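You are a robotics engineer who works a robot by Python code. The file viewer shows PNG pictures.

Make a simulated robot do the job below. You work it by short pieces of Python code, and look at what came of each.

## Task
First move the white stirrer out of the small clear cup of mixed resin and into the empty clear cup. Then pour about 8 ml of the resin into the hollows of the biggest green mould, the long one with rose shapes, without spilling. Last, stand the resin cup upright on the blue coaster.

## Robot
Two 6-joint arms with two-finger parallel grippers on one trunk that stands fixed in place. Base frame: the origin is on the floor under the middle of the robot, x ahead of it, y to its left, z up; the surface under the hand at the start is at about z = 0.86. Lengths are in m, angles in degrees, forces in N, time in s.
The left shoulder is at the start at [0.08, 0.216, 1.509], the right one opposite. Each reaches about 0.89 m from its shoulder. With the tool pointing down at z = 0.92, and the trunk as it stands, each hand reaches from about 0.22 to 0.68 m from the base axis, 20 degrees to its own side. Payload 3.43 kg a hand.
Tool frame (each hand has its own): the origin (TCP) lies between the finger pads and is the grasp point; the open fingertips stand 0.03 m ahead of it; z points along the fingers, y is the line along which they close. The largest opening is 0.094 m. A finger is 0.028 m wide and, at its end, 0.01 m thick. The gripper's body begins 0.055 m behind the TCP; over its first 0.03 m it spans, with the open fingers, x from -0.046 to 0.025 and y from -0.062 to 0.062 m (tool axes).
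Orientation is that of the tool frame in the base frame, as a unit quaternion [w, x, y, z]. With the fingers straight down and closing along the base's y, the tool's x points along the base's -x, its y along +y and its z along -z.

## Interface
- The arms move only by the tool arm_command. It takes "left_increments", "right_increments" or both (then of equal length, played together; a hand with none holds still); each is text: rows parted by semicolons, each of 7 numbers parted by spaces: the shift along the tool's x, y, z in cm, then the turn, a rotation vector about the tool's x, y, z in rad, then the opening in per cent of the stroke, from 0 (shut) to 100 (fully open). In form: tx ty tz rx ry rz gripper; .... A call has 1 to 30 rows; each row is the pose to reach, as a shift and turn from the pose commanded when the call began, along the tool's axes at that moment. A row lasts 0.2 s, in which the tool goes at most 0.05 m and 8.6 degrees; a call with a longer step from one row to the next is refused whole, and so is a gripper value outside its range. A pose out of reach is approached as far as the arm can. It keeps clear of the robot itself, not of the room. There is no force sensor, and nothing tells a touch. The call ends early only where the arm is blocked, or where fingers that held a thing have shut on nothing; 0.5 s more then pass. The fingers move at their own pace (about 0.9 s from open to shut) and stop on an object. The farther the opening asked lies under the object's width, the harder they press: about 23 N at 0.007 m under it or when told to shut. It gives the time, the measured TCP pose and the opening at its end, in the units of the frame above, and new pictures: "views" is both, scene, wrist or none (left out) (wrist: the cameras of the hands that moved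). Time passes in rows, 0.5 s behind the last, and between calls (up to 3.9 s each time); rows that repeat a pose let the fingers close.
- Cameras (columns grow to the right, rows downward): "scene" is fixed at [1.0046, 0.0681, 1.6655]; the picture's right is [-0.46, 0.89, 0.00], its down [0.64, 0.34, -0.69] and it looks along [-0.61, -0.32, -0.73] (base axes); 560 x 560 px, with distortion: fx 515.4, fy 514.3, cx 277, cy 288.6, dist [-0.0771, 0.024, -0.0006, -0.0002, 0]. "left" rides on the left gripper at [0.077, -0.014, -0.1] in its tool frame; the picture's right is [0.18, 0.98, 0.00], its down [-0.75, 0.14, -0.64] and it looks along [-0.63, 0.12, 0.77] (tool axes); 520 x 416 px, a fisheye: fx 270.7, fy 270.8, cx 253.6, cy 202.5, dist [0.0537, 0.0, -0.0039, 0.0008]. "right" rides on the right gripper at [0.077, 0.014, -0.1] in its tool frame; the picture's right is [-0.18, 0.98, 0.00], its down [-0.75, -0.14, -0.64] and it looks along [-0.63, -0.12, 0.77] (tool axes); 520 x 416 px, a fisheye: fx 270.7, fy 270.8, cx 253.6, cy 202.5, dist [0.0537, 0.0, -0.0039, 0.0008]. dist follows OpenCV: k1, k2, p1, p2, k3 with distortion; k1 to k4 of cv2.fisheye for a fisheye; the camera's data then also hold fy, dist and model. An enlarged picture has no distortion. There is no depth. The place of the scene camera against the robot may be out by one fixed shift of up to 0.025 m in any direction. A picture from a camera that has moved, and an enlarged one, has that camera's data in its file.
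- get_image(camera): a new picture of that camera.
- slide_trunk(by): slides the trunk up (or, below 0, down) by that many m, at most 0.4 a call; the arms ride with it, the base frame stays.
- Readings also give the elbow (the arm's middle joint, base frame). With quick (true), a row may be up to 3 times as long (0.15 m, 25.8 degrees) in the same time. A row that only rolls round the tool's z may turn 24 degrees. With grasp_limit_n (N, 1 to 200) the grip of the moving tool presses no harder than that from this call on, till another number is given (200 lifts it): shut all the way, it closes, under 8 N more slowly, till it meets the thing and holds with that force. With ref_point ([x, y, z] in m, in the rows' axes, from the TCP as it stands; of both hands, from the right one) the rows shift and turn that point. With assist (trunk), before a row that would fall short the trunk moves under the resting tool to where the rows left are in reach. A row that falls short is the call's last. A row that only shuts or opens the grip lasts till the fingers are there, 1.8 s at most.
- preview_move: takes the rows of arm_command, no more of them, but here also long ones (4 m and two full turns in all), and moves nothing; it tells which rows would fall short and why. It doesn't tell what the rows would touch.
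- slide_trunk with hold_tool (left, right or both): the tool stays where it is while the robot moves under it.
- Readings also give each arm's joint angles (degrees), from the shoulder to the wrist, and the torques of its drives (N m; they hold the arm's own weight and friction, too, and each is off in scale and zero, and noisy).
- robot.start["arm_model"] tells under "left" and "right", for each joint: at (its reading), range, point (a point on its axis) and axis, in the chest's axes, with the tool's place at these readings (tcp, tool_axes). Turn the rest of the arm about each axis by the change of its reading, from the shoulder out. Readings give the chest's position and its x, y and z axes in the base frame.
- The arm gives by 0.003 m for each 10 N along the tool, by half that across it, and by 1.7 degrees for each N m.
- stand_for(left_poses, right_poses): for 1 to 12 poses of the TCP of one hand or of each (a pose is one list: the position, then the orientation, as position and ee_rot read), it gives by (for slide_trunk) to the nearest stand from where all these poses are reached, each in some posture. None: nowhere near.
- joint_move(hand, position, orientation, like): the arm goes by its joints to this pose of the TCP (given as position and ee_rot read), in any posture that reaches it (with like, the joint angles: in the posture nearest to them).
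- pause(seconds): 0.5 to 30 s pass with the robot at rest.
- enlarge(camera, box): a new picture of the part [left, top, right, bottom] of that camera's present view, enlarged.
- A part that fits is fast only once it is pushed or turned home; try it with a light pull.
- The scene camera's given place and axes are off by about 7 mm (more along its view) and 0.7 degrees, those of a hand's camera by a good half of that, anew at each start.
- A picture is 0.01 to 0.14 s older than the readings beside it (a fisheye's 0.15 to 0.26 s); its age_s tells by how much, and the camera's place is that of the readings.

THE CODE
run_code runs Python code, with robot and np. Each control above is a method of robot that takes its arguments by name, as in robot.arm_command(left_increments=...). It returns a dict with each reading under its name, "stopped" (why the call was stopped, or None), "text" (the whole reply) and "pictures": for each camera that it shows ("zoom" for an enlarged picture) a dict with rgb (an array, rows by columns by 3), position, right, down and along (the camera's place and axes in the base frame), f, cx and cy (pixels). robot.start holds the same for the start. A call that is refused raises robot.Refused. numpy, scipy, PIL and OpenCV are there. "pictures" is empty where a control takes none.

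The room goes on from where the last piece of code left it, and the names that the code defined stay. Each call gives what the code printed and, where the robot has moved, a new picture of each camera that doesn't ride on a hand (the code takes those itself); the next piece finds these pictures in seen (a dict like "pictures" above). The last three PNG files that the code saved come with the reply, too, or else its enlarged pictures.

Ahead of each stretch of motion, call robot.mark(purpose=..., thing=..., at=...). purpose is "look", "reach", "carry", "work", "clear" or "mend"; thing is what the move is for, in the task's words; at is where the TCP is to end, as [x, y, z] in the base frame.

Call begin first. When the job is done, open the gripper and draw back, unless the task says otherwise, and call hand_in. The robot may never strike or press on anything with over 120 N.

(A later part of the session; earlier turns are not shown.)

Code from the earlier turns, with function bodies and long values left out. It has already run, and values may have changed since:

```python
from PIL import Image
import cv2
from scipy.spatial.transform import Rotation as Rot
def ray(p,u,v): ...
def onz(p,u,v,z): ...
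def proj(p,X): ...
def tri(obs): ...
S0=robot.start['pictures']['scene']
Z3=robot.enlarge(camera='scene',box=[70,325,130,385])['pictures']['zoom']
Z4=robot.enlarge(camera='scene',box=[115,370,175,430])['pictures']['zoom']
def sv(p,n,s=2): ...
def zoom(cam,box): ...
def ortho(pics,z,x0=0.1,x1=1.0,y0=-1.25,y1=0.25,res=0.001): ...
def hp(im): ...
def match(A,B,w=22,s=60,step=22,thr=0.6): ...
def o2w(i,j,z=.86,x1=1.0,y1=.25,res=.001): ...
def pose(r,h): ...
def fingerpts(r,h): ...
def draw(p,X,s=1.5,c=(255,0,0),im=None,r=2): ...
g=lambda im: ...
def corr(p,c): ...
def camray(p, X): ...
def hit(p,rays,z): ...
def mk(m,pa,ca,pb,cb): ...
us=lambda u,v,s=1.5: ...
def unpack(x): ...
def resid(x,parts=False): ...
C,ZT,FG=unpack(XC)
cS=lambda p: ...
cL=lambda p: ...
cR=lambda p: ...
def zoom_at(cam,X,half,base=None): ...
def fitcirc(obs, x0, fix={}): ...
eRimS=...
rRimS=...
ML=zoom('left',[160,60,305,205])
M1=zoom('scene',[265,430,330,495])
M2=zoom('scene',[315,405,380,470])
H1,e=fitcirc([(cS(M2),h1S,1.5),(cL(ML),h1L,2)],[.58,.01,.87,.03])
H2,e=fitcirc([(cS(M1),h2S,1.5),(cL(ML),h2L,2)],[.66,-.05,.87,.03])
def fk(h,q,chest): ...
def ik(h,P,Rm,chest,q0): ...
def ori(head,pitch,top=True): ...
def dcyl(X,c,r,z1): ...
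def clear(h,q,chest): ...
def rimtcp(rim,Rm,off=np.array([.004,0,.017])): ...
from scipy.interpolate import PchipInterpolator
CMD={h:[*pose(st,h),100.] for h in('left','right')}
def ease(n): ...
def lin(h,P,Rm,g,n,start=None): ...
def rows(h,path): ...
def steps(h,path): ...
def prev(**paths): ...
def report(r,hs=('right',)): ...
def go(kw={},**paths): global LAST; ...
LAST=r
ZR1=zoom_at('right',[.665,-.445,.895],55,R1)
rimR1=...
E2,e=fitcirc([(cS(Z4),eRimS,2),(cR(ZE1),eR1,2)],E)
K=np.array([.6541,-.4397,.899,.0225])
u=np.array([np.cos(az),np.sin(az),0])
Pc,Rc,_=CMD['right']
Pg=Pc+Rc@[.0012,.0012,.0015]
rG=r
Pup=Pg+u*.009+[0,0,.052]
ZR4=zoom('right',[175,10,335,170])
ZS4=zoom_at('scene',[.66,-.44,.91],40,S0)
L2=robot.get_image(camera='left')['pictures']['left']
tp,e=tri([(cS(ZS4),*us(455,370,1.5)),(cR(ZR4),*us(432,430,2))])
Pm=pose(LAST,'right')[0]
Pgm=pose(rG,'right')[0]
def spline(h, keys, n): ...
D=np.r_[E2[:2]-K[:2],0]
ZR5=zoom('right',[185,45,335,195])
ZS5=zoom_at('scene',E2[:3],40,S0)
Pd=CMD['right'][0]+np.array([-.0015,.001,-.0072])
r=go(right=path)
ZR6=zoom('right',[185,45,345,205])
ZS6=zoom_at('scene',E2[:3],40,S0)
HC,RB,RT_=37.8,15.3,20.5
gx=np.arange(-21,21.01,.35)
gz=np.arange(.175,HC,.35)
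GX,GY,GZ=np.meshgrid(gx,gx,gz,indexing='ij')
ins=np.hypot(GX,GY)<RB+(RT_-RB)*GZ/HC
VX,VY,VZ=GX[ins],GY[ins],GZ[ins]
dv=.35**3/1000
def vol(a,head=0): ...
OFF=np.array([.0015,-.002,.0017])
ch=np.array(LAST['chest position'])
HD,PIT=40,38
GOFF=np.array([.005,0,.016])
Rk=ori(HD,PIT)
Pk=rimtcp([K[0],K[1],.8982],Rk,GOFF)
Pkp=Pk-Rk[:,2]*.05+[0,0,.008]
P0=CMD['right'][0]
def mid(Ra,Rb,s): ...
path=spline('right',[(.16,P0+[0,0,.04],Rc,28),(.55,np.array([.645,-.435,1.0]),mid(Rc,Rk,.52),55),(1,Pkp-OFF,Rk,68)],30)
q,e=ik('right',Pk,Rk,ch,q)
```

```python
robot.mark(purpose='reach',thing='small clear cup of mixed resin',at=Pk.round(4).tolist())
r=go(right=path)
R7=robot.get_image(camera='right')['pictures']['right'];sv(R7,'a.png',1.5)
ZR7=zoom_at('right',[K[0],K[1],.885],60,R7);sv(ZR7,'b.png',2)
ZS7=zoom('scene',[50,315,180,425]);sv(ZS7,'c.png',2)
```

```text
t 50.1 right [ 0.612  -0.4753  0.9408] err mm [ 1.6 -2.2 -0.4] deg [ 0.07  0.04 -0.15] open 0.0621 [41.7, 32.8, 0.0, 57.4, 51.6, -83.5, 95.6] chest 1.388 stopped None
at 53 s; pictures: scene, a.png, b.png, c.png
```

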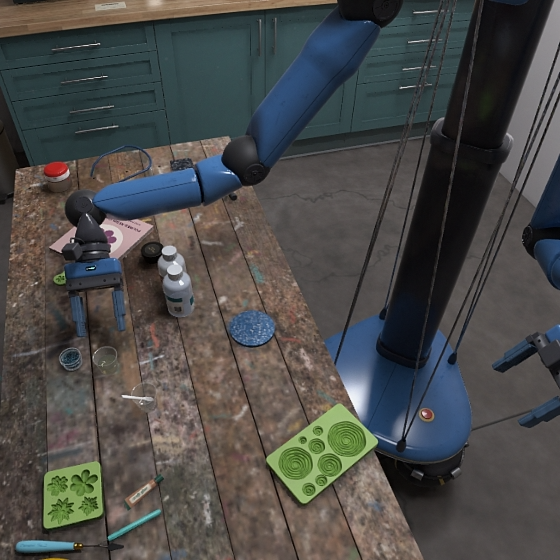

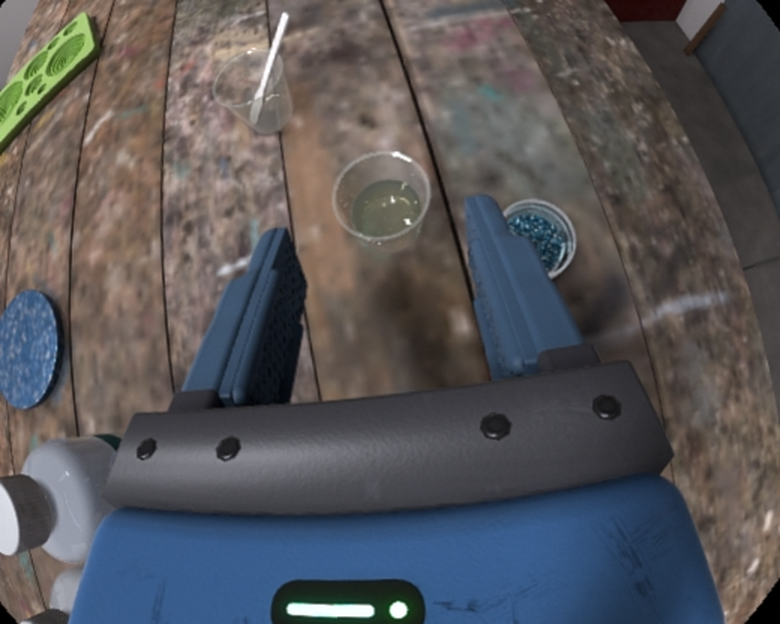

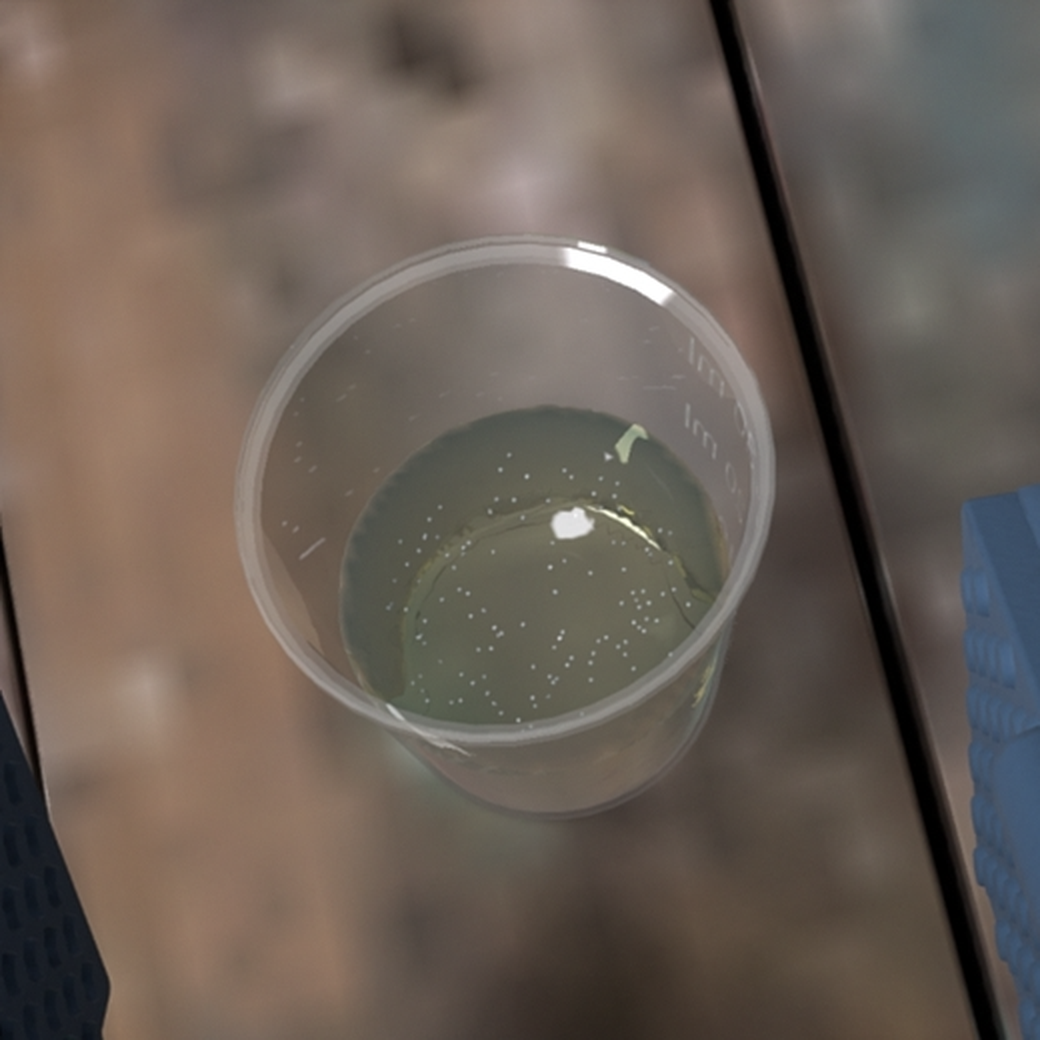

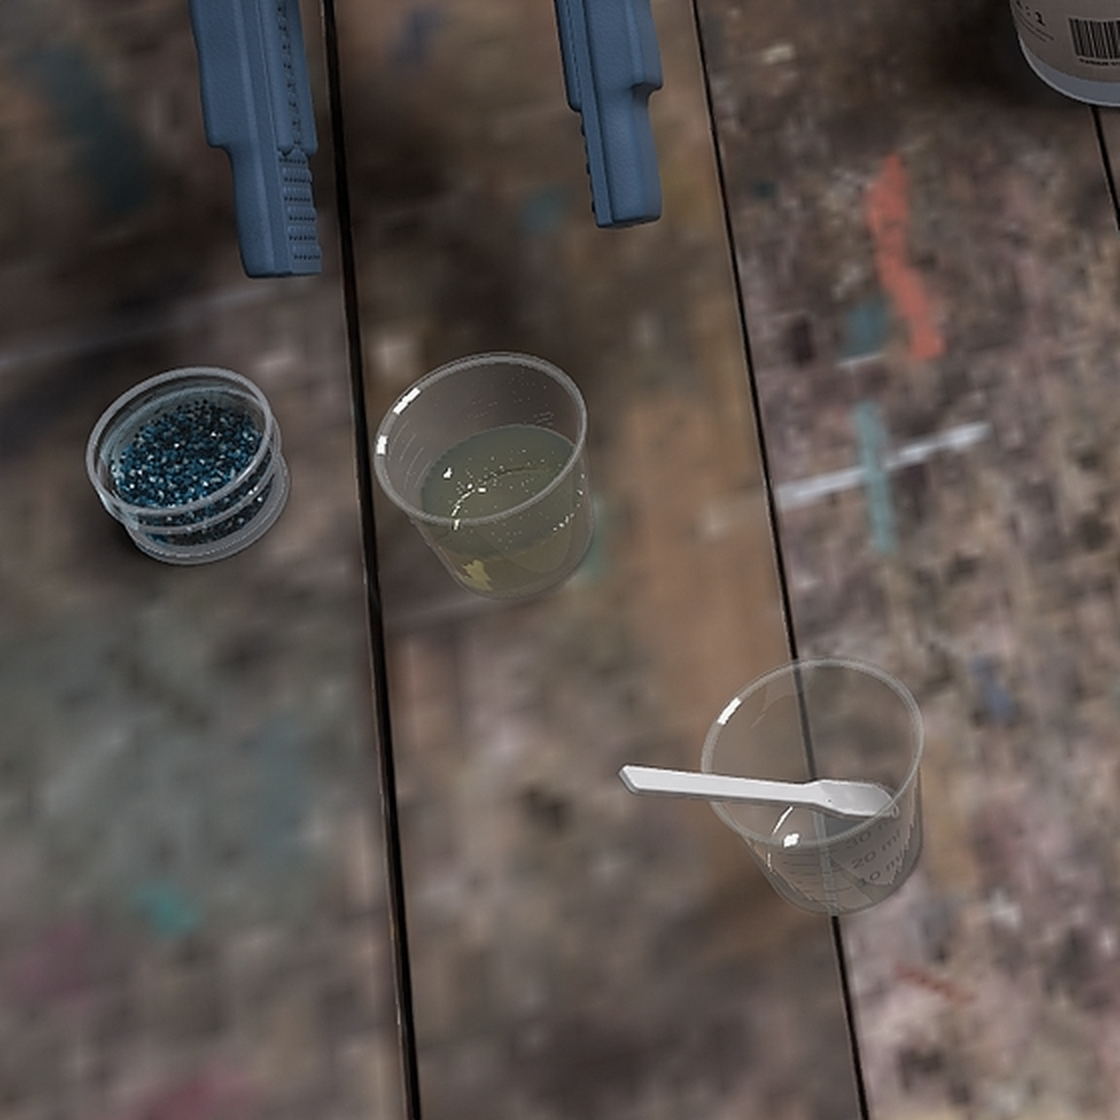

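```python
rim7=[(234,510),(262,395),(340,297),(440,246),(525,234),(630,256),(715,320),(762,400),(776,475),(745,595),(680,672),(580,730),(490,746),(390,726),(300,670),(250,590)]
K7,e=fitcirc([(cR(ZR7),rim7,2),(cR(ZR1),rimR1,2)],K);print('wrist only',K7,e)
K7,e=fitcirc([(cR(ZR7),rim7,2),(cR(ZR1),rimR1,2),(cS(Z3),rRimS,2)],K);print('all',K7,e)
K7b,e=fitcirc([(cR(ZR7),rim7,2)],K,{2:K7[2]});print('this view',K7b,e)
lq7=[(339,595),(360,520),(410,458),(480,418),(555,405),(630,421),(690,470),(722,530),(360,680)]
print('liq',fitcirc([(cR(ZR7),lq7,2)],[.65,-.44,.88,.02],{0:K7b[0],1:K7b[1]}))
print('base',fitcirc([(cR(ZR7),[(450,785),(500,810),(560,819),(620,803),(680,758),(712,705)],2)],[.65,-.44,.86,.02],{0:K7b[0],1:K7b[1]}))
KS,e=fitcirc([(cS(Z3),rRimS,2)],K,{2:K7[2]})
print('liq scene',fitcirc([(cS(ZS4),[(390,495),(410,455),(455,424),(510,412),(555,421),(575,440),(430,560),(480,575),(530,560)],1.5)],[.65,-.44,.88,.02],{0:KS[0],1:KS[1]}))
OFF=pose(LAST,'right')[0]-CMD['right'][0]
Pk=rimtcp(K7b[:3],Rk,GOFF)
assert np.linalg.norm(K7b[:3]-K[:3])<.004
r=go(right=lin('right',Pk-OFF,Rk,68,9))
P,Rm=pose(r,'right');print('rim in tool',Rm.T@(K7b[:3]-P))
BOX=[165,85,355,275]
ZR8=zoom('right',BOX);sv(ZR8,'a.png',2)
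ZS8=zoom_at('scene',K[:3],40,S0);sv(ZS8,'b.png',1.5)
```

```text
wrist only [ 0.6543 -0.44    0.8978  0.0225] 0.0003685770662477626
all [ 0.6542 -0.4401  0.8981  0.0225] 0.0004707055266552178
this view [ 0.6541 -0.4402  0.8981  0.0224] 0.00023177462381415714
liq (array([ 0.6541, -0.4402,  0.8776,  0.0179]), np.float64(0.0003105774845166831))
base (array([ 0.6541, -0.4402,  0.8598,  0.0162]), np.float64(0.000153076778429264))
liq scene (array([ 0.6541, -0.4402,  0.8782,  0.0176]), np.float64(0.0012301293673063))
t 59.7 right [ 0.6415 -0.4495  0.9068] err mm [ 1.  -1.4  2.4] deg [ 0.02  0.18 -0.17] open 0.0621 [37.6, 36.4, 0.0, 44.5, 52.9, -74.5, 90.5] chest 1.388 stopped None
rim in tool [0.0028 0.0009 0.0177]
at 62 s; pictures: scene, a.png, b.png
```

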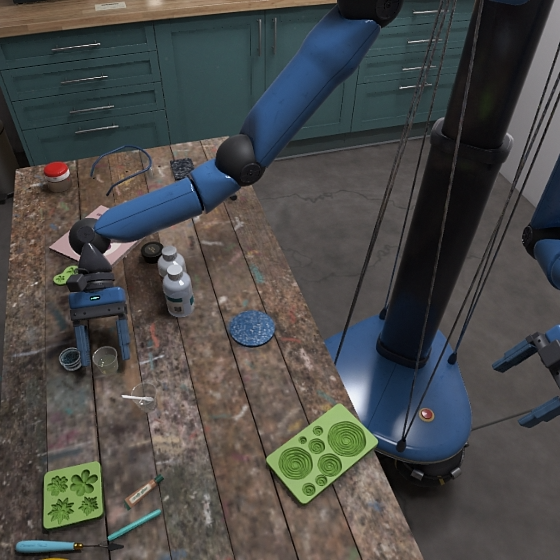

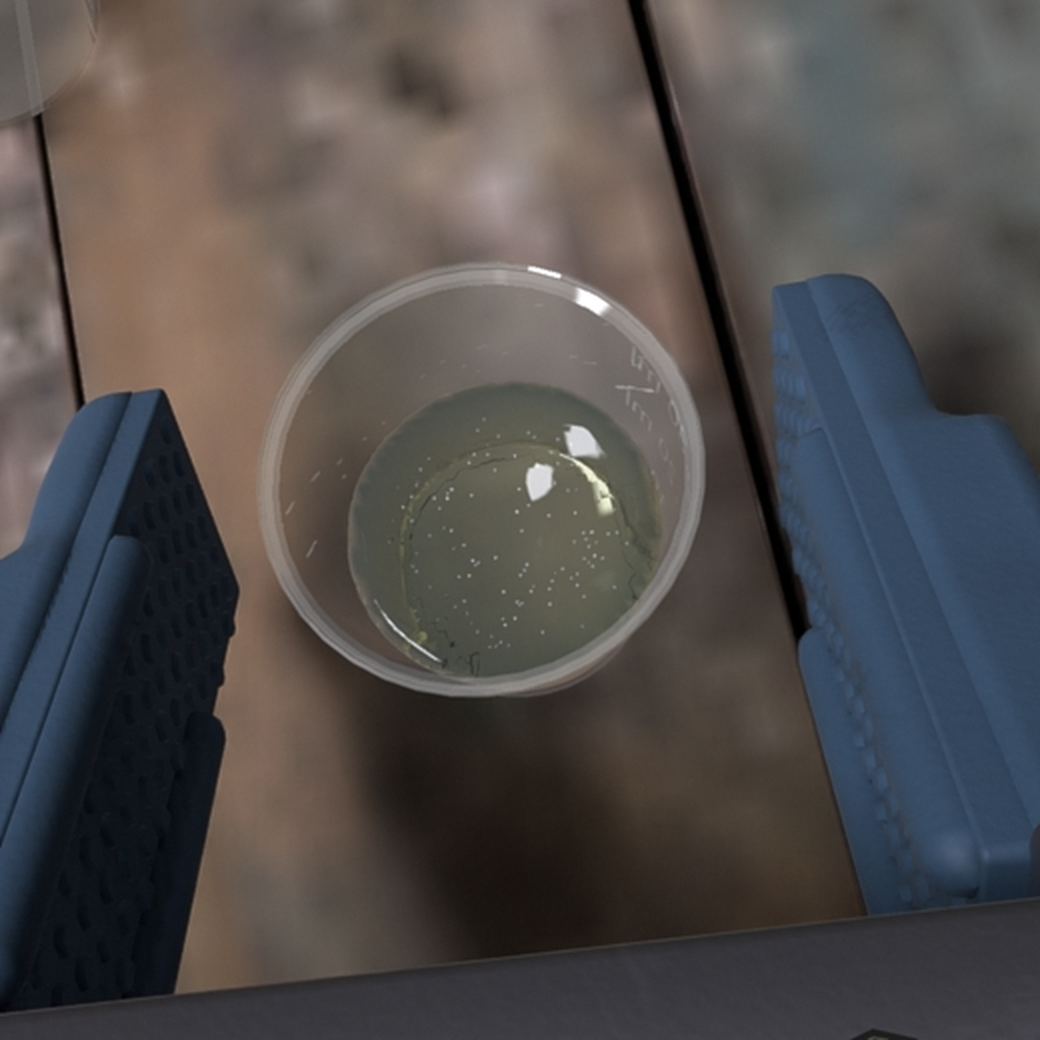

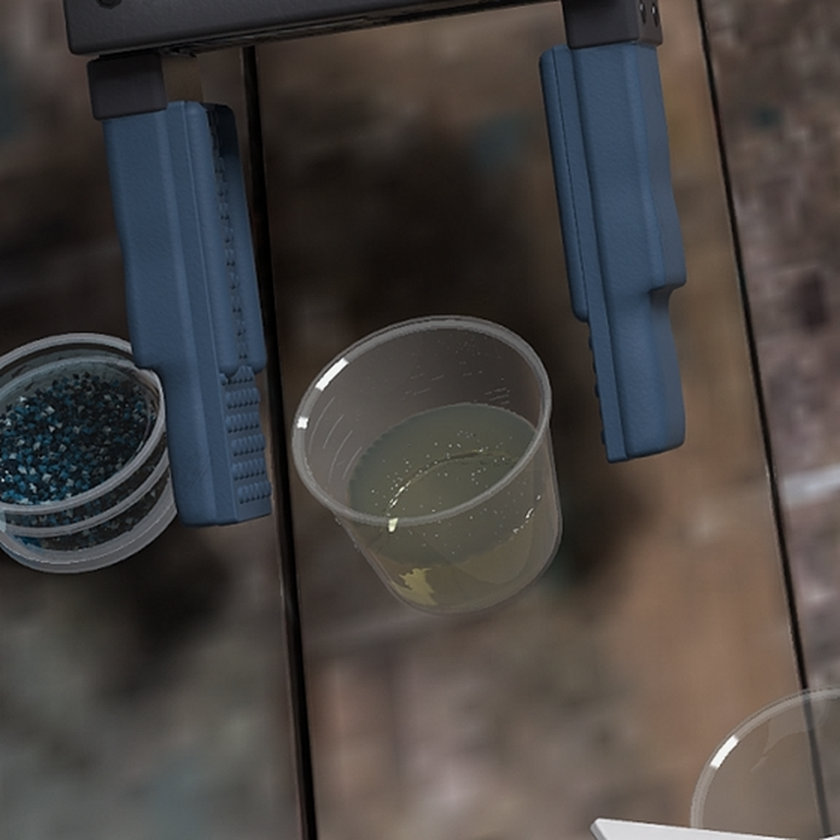

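```python
Pc=CMD['right'][0]+Rk@[0,.0008,0]
r=go(dict(grasp_limit_n=6),right=[(Pc,Rk,62),(Pc,Rk,55),(Pc,Rk,0)]);rK=r
ZR9=zoom('right',BOX);sv(ZR9,'a.png',2)
ZS9=zoom_at('scene',K[:3],40,S0);sv(ZS9,'b.png',1.5)
sv(g(zoom_at('left',[.654,-.44,.89],25,L2)['rgb'])[::-1,::-1].copy(),'c.png',1.5)
```

```text
t 68.5 right [ 0.6419 -0.4507  0.9058] err mm [ 0.9 -2.   1.4] deg [-0.03  0.17 -0.31] open 0.043 [37.7, 36.7, 0.0, 44.0, 52.9, -74.5, 90.4] chest 1.388 stopped None
at 72 s; pictures: scene, a.png, b.png, c.png
```

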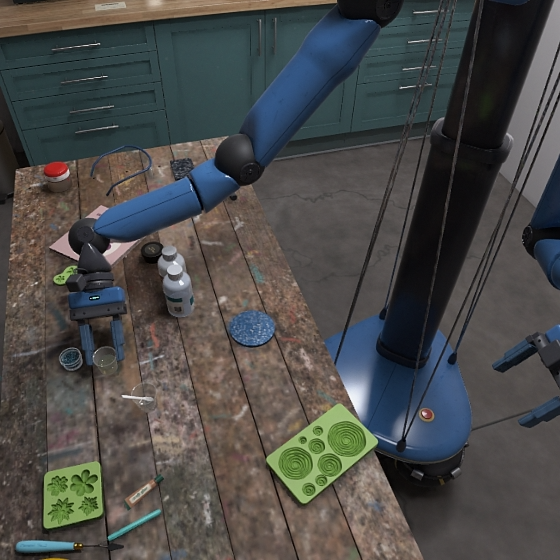

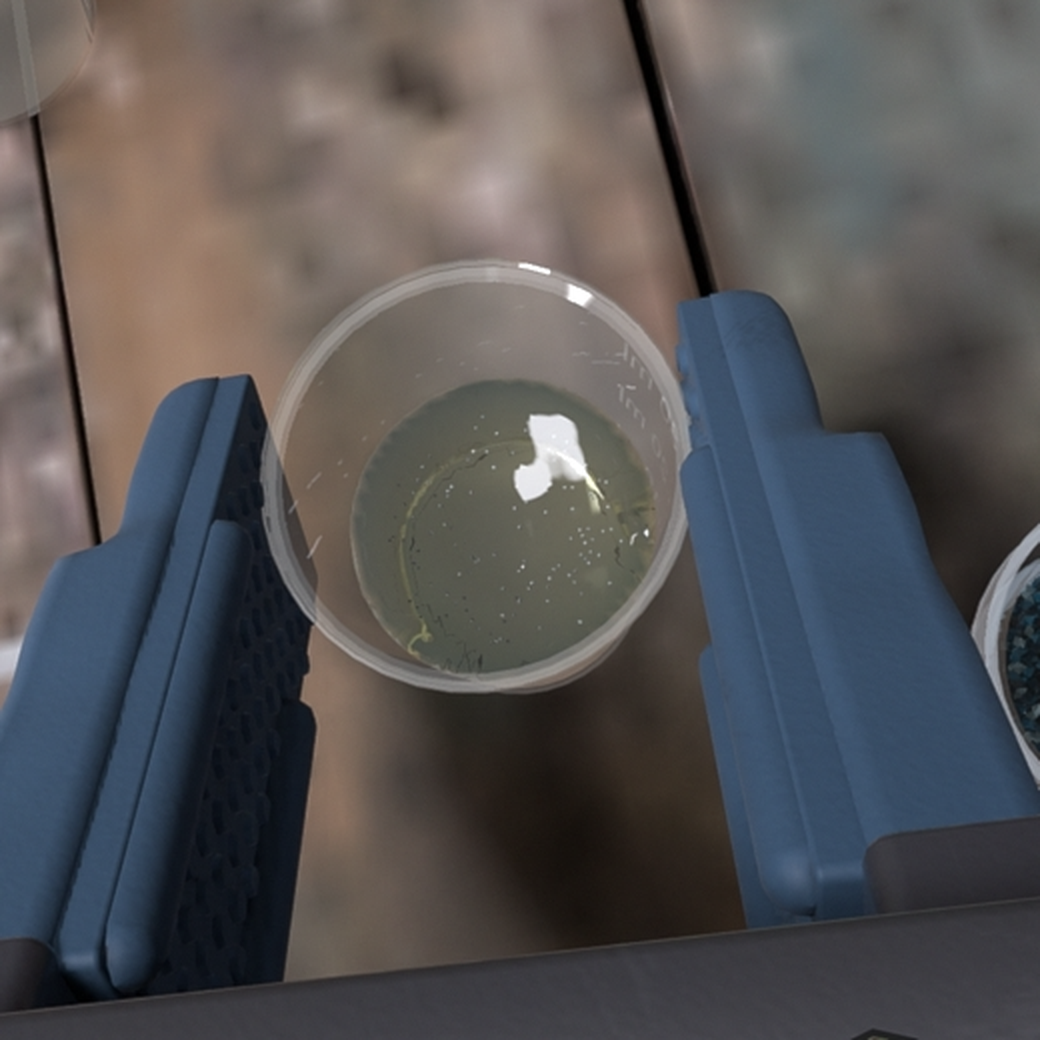

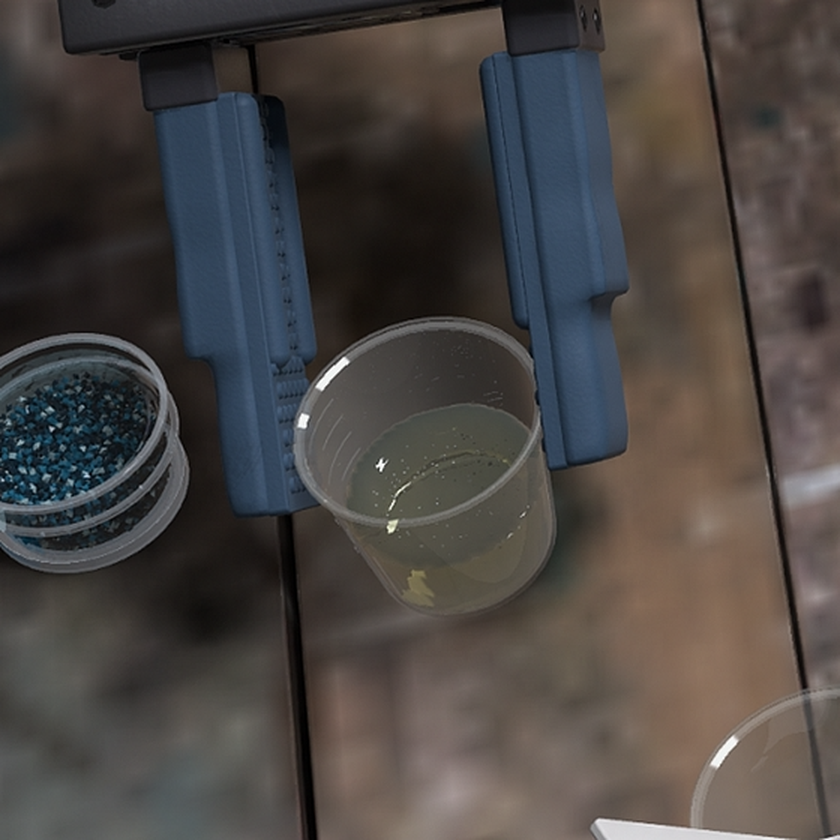

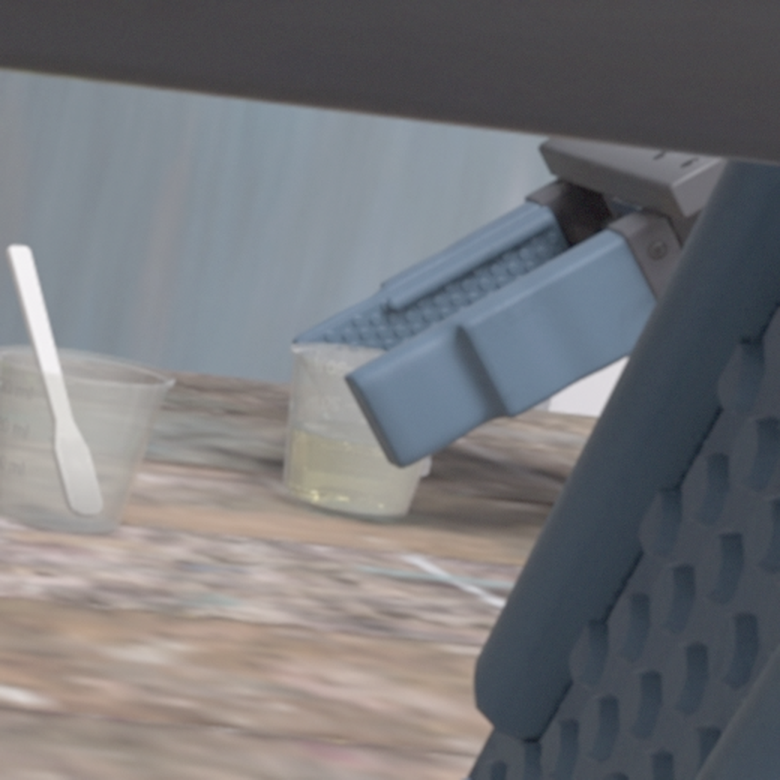

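```python
def samp(p,X,im):
    uv=proj(p,X).astype(np.float32);return cv2.remap(im,uv[:,0].reshape(-1,1),uv[:,1].reshape(-1,1),cv2.INTER_LINEAR).ravel()
def bp(p,s1,s2):
    gq=p['rgb'][...,1].astype(np.float32);return cv2.GaussianBlur(gq,(0,0),s1)-cv2.GaussianBlur(gq,(0,0),s2)
PROF={};ims=[]
for nm,H,Ms in(('H1',H1,M2),('H2',H2,M1)):
    a,b=bp(Ms,2,12),bp(ML,.7,6);zs=np.arange(.860,.874,.0002);rs=np.arange(1,H[3]*1000+1,1.)/1000;th=np.linspace(0,2*np.pi,240,endpoint=False)
    N=np.zeros((len(zs),len(rs)))
    for j,rr in enumerate(rs):
        RR,TH=np.meshgrid(rr+np.linspace(-.0015,.0015,9),th)
        for i,z in enumerate(zs):
            X=np.c_[H[0]+(RR*np.cos(TH)).ravel(),H[1]+(RR*np.sin(TH)).ravel(),np.full(RR.size,z)]
            N[i,j]=np.corrcoef(samp(cS(Ms),X,a),samp(cL(ML),X,b))[0,1]
    zb=zs[N.argmax(0)];print(nm,((zb-H[2])*1000).round(1),N.max(0).round(2));PROF[nm]=(rs,zb)
    ims.append(cv2.resize((np.clip(N[::-1],0,1)*255).astype(np.uint8),(600,400),interpolation=cv2.INTER_NEAREST))
    print('capacity',np.sum(2*np.pi*rs*.001*np.clip(H[2]-zb,0,1))*1e6)
Image.fromarray(np.hstack(ims)).save('a.png')
```

```text
H1 [ 1.6 -8.2 -8.  -8.  -7.6 -7.6 -7.4 -7.2 -7.2 -7.  -7.  -6.8 -6.8 -6.4 -6.4 -6.2 -6.  -5.8 -5.6 -5.6 -5.4 -5.2 -4.6 -4.4 -4.4 -4.2 -3.8 -3.2 -3.2
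 -2.8 -0.6 -0.4 -0.4] [0.64 0.44 0.69 0.82 0.86 0.85 0.82 0.79 0.75 0.76 0.83 0.79 0.78 0.79 0.8  0.82 0.79 0.76 0.8  0.83 0.81 0.73 0.76 0.8  0.78 0.73 0.71 0.75 0.65
 0.56 0.34 0.77 0.89]
capacity 15.25838257210447
H2 [-8.5 -8.5 -8.3 -7.7 -7.5 -7.3 -7.3 -7.1 -6.9 -6.7 -6.7 -6.5 -6.1 -6.1 -6.1 -6.1 -5.1 -4.9 -4.9 -4.9 -4.7 -3.3 -3.3 -3.1 -3.1 -1.1 -0.5 -0.3 -0.3] [0.7  0.89 0.76 0.52 0.54 0.6  0.6  0.66 0.65 0.61 0.62 0.57 0.66 0.7  0.7  0.65 0.58 0.7  0.72 0.68 0.36 0.41 0.57 0.55 0.48 0.32 0.61 0.86 0.88]
capacity 10.917226376567013
at 72 s; pictures: a.png
```

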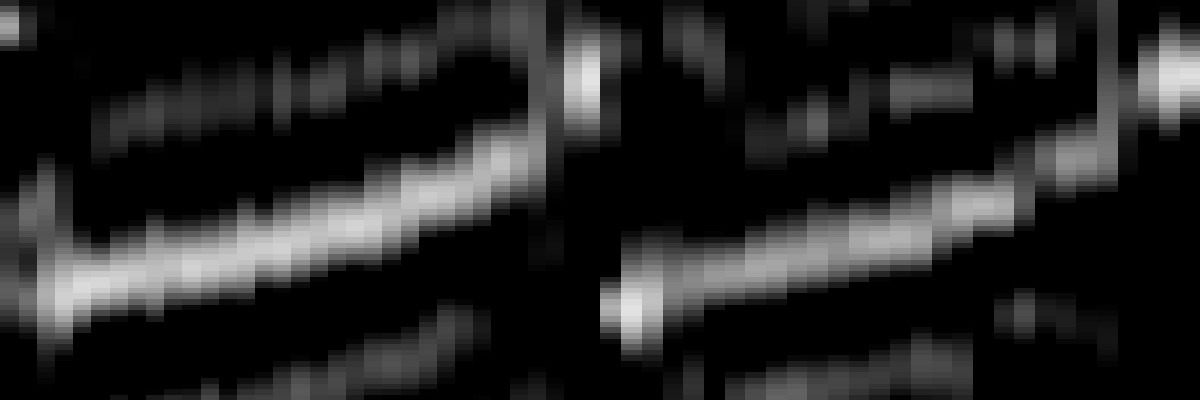

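```python
PK,RK=pose(rK,'right')
CT=RK.T@(K7b[:3]-PK);CT[1]=0
hd=np.radians(HD);CUPR=Rk.T@np.array([[np.cos(hd),-np.sin(hd),0],[np.sin(hd),np.cos(hd),0],[0,0,1]])  # cup axes in tool
LIP=CT+CUPR@[.0225,0,0];HP=65;hv=np.array([np.cos(np.radians(HP)),np.sin(np.radians(HP)),0])
OFF=np.array([.0012,-.0018,.0012])
def pourpose(a,fw=.007,cl=.009):
    Rm=ori(HP,PIT+a);ar=np.radians(a)
    lip=np.r_[H1[:2],H1[2]+cl+.0385*np.cos(ar)-.0063*np.sin(ar)]+hv*fw
    return lip-Rm@LIP-OFF,Rm,0
P0=CMD['right'][0];Pe,Re,_=pourpose(30,cl=.014)
path=spline('right',[(.24,P0+[-.004,.003,.066],Rk,0),(.5,np.array([.60,-.255,.985]),ori(52,PIT),0),(.78,np.array([.567,-.04,.965]),ori(HP,PIT+8),0),(1,Pe,Re,0)],30)
q=np.array(LAST['right_joint angles']);cmin=1
for i,(P,Rm,gg) in enumerate(path):
    q,e=ik('right',P,Rm,ch,q);cmin=min(cmin,clear('right',q,ch))
    if i%2==1: print(i,P,q.round(),round(e,4),round(clear('right',q,ch),3))
PP=np.array([P0,P0]+[p[0] for p in path]+[Pe]);print('max acc',np.linalg.norm(np.diff(PP,2,axis=0),axis=1).max()/.04)
for a in(45,60,70): print(a,ik('right',*pourpose(a)[:2],ch,q))
prev(right=path)
```

```text
1 [ 0.6406 -0.4484  0.9156] [ 38.  36.   0.  48.  52. -76.  92.] 0.0 0.05
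3 [ 0.6396 -0.4477  0.9398] [ 38.  34.   0.  55.  51. -80.  97.] 0.0 0.055
5 [ 0.6381 -0.4466  0.9629] [ 38.  33.   0.  60.  51. -83. 101.] 0.0 0.063
7 [ 0.6356 -0.4414  0.9729] [ 37.  32.   0.  64.  51. -84. 103.] 0.0 0.062
9 [ 0.6278 -0.4048  0.9783] [ 35.  28.   0.  72.  50. -86. 106.] 0.0 0.051
11 [ 0.6164 -0.3457  0.9824] [ 30.  23.   0.  81.  50. -88. 109.] 0.0 0.061
13 [ 0.6048 -0.2825  0.9847] [ 24.  18.   0.  88.  49. -89. 112.] 0.0 0.07
15 [ 0.5954 -0.228   0.9845] [ 19.  15.   0.  93.  49. -88. 115.] 0.0 0.09
17 [ 0.585  -0.1667  0.9812] [ 11.  13.   0.  96.  46. -87. 118.] 0.0 0.116
19 [ 0.5753 -0.1061  0.9757] [  4.  12.   0.  97.  43. -85. 121.] 0.0 0.152
21 [ 0.5686 -0.0586  0.9693] [ -3.  12.   0.  97.  39. -84. 124.] 0.0 0.186
23 [ 0.5671 -0.0354  0.963 ] [ -7.  13.   0.  96.  35. -84. 127.] 0.0 0.206
25 [ 0.568  -0.0218  0.9538] [-11.  16.   0.  94.  28. -87. 130.] 0.0 0.228
27 [ 0.5693 -0.0123  0.9447] [-15.  19.   0.  90.  20. -92. 134.] 0.0 0.247
29 [ 0.57   -0.0087  0.9405] [-17.  21.   0.  88.  16. -94. 135.] 0.0 0.256
max acc 0.25155925557126496
45 (array([ -21.5628,   28.2458,    0.    ,   77.7274,    4.905 , -100.8535,  137.7008]), np.float64(4.313079840741526e-15))
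60 (array([ -25.9283,   36.9298,    0.    ,   61.9853,   -5.2018, -105.0956,  139.8392]), np.float64(3.8307406709629934e-16))
70 (array([ -28.4288,   44.9   ,    0.    ,   45.071 ,  -10.9454, -104.3536,  142.042 ]), np.float64(3.134863509606174e-15))
right 30 rows, max step (np.float64(0.03280934616542449), np.float64(4.623466902857716))
every row is in reach
at 77 s; pictures: scene
```

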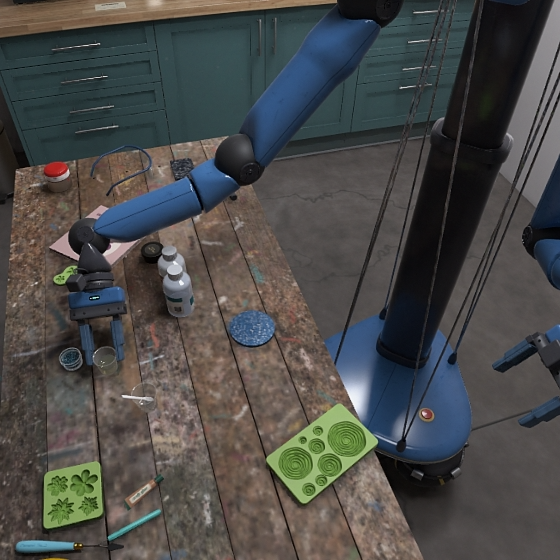

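```python
robot.mark(purpose='carry',thing='resin cup to the rose mould',at=(Pe+OFF).round(4).tolist())
r=go(right=path)
def cuppts(r,n=24):
    P,Rm=pose(r,'right');th=np.linspace(0,2*np.pi,n,endpoint=False)
    X=np.vstack([np.c_[.0225*np.cos(th),.0225*np.sin(th),0*th],np.c_[.0162*np.cos(th),.0162*np.sin(th),0*th-.0383]])
    return P+(CT+X@CUPR.T)@Rm.T
ZR10=zoom('right',BOX);R10=robot.get_image(camera='right')['pictures']['right']
sv(np.hstack([draw(cR(ZR10),cuppts(r),1.6),cv2.resize(R10['rgb'],None,fx=2,fy=2)]),'a.png',1)
ZS10=zoom_at('scene',H1[:3]+[0,0,.02],45,S0);sv(draw(cS(ZS10),cuppts(r),1.5),'b.png',1)
ZL10=zoom_at('left',H1[:3]+[0,0,.025],40,L2);sv(g(draw(cL(ZL10),cuppts(r),1.5))[::-1,::-1].copy(),'c.png',1)
```

```text
t 83.8 right [ 0.5719 -0.0094  0.9429] err mm [ 1.9 -0.7  2.4] deg [ 0.23  0.01 -0.13] open 0.0429 [-16.4, 21.4, 0.0, 87.3, 16.6, -93.4, 134.8] chest 1.388 stopped None
at 88 s; pictures: scene, a.png, b.png, c.png
```

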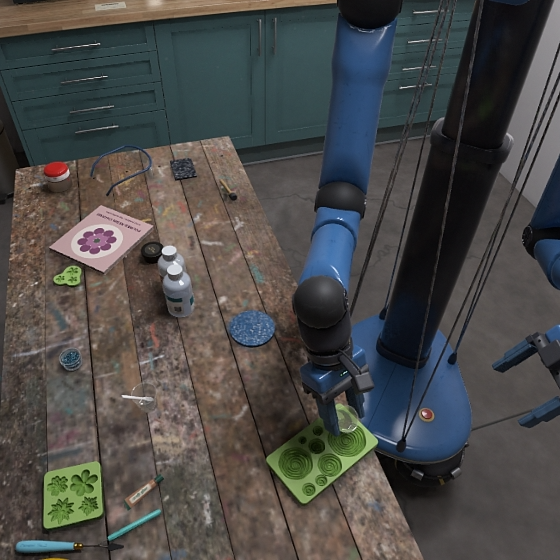

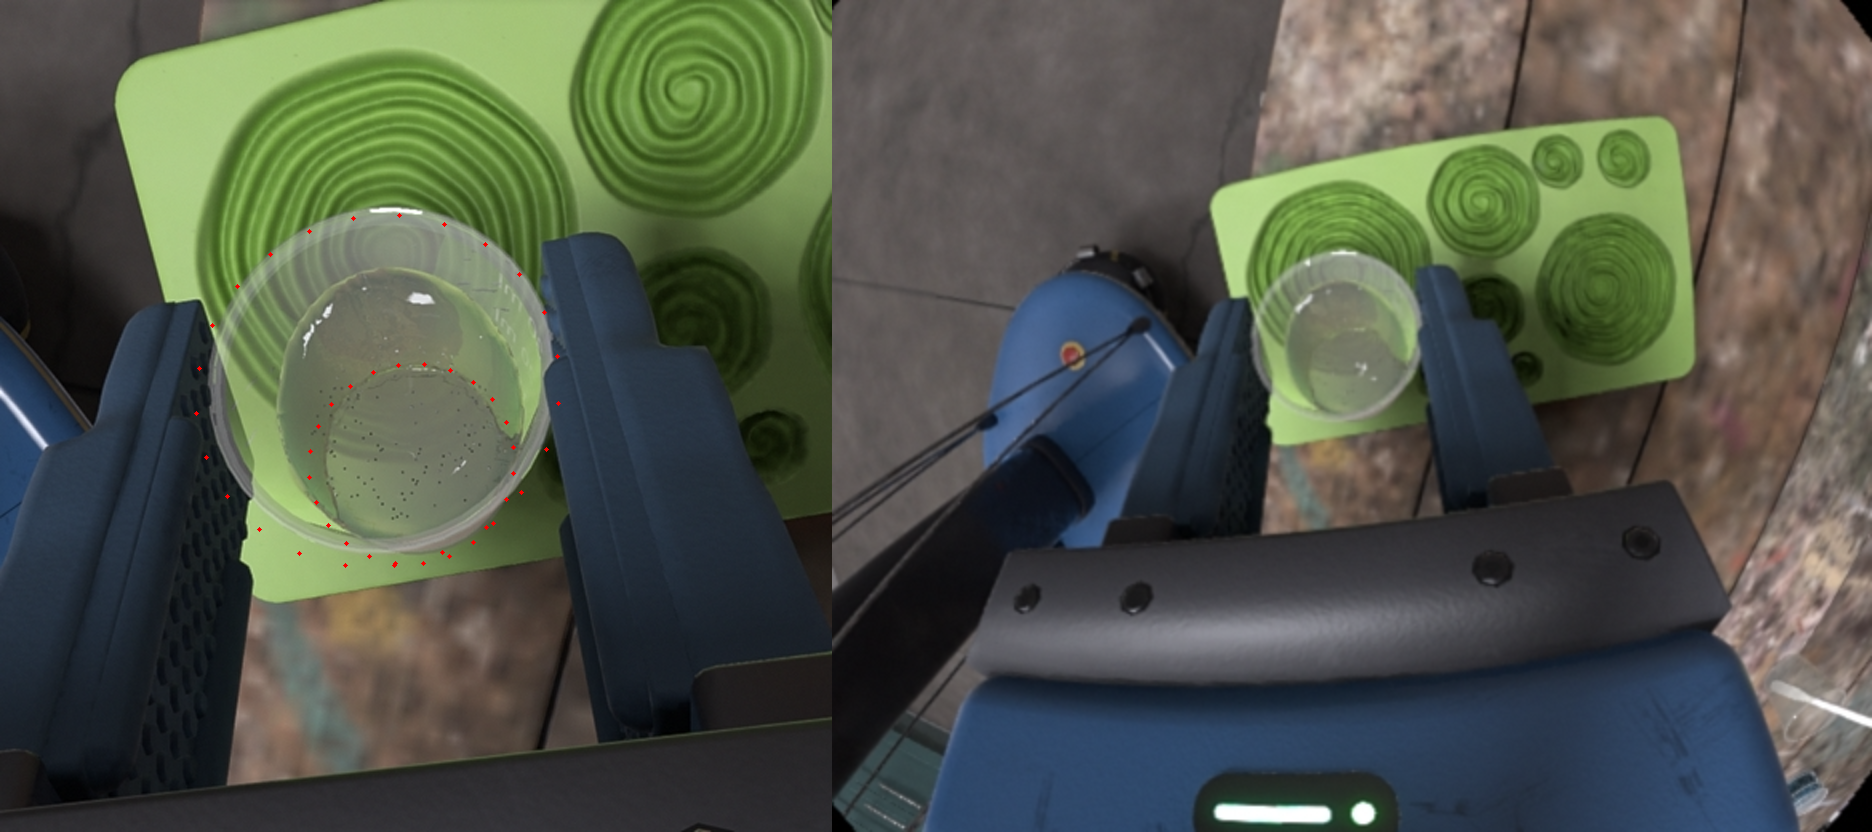

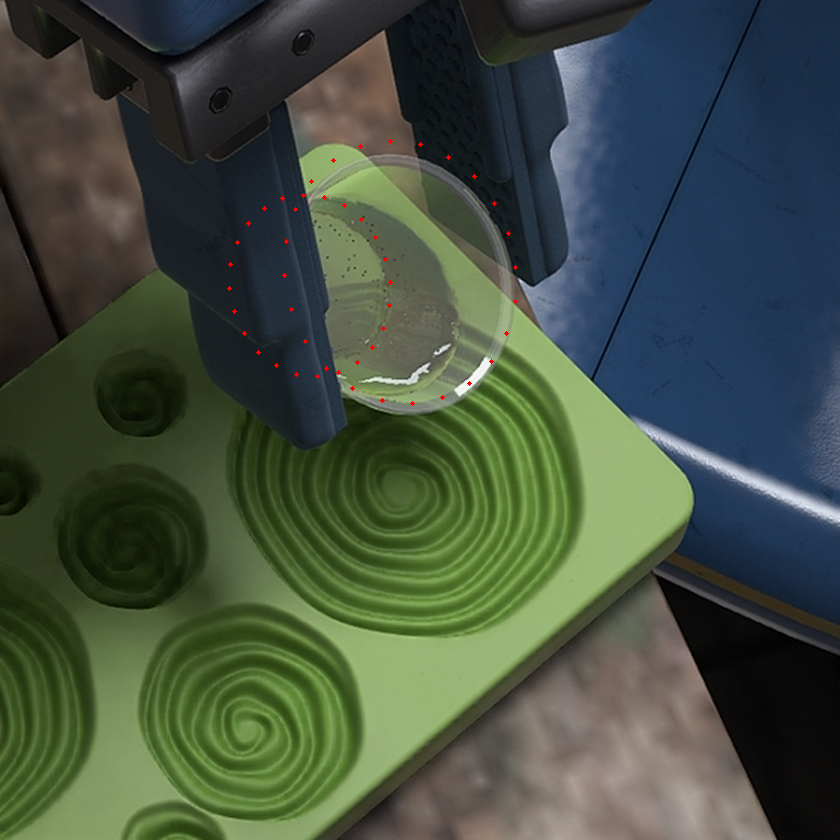

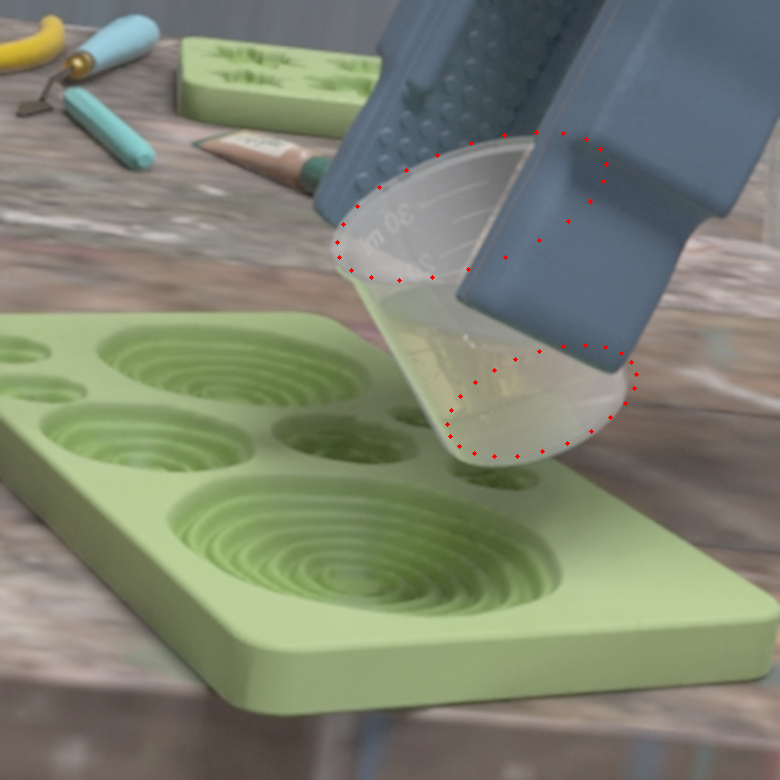

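```python
def tiltpath(a0,a1,n,cl0=.009,cl1=.009,pw=1.):
    return [pourpose(a0+(a1-a0)*(1-(1-s)**pw),cl=cl0+(cl1-cl0)*(1-(1-s)**2)) for s in ease(n)]
HIST=[]
def snap(show=True):
    a=zoom('right',[170,15,340,185]);b=zoom_at('scene',H1[:3]+[0,0,.008],36,S0);c=zoom_at('left',H1[:3]+[0,0,.018],34,L2);d=zoom('right',[205,115,305,215])
    HIST.append((LAST,a,b,c,d))
    if show:
        sv(np.hstack([a['rgb'],d['rgb']]),'a.png',1.6);sv(b,'b.png',1.6);sv(c['rgb'][::-1,::-1].copy(),'c.png',1.8)
robot.mark(purpose='work',thing='pour resin into the rose mould',at=(pourpose(62)[0]+OFF).round(4).tolist())
r=go(right=tiltpath(30,56,25,cl0=.014,pw=1.5));A=56
snap()
```

```text
t 93.6 right [0.5782 0.0042 0.9327] err mm [ 2.1 -0.1  0.7] deg [-0.25 -0.09 -0.16] open 0.0429 [-24.8, 34.7, 0.0, 66.5, -2.8, -104.4, 139.3] chest 1.388 stopped None
at 96 s; pictures: scene, a.png, b.png, c.png
```

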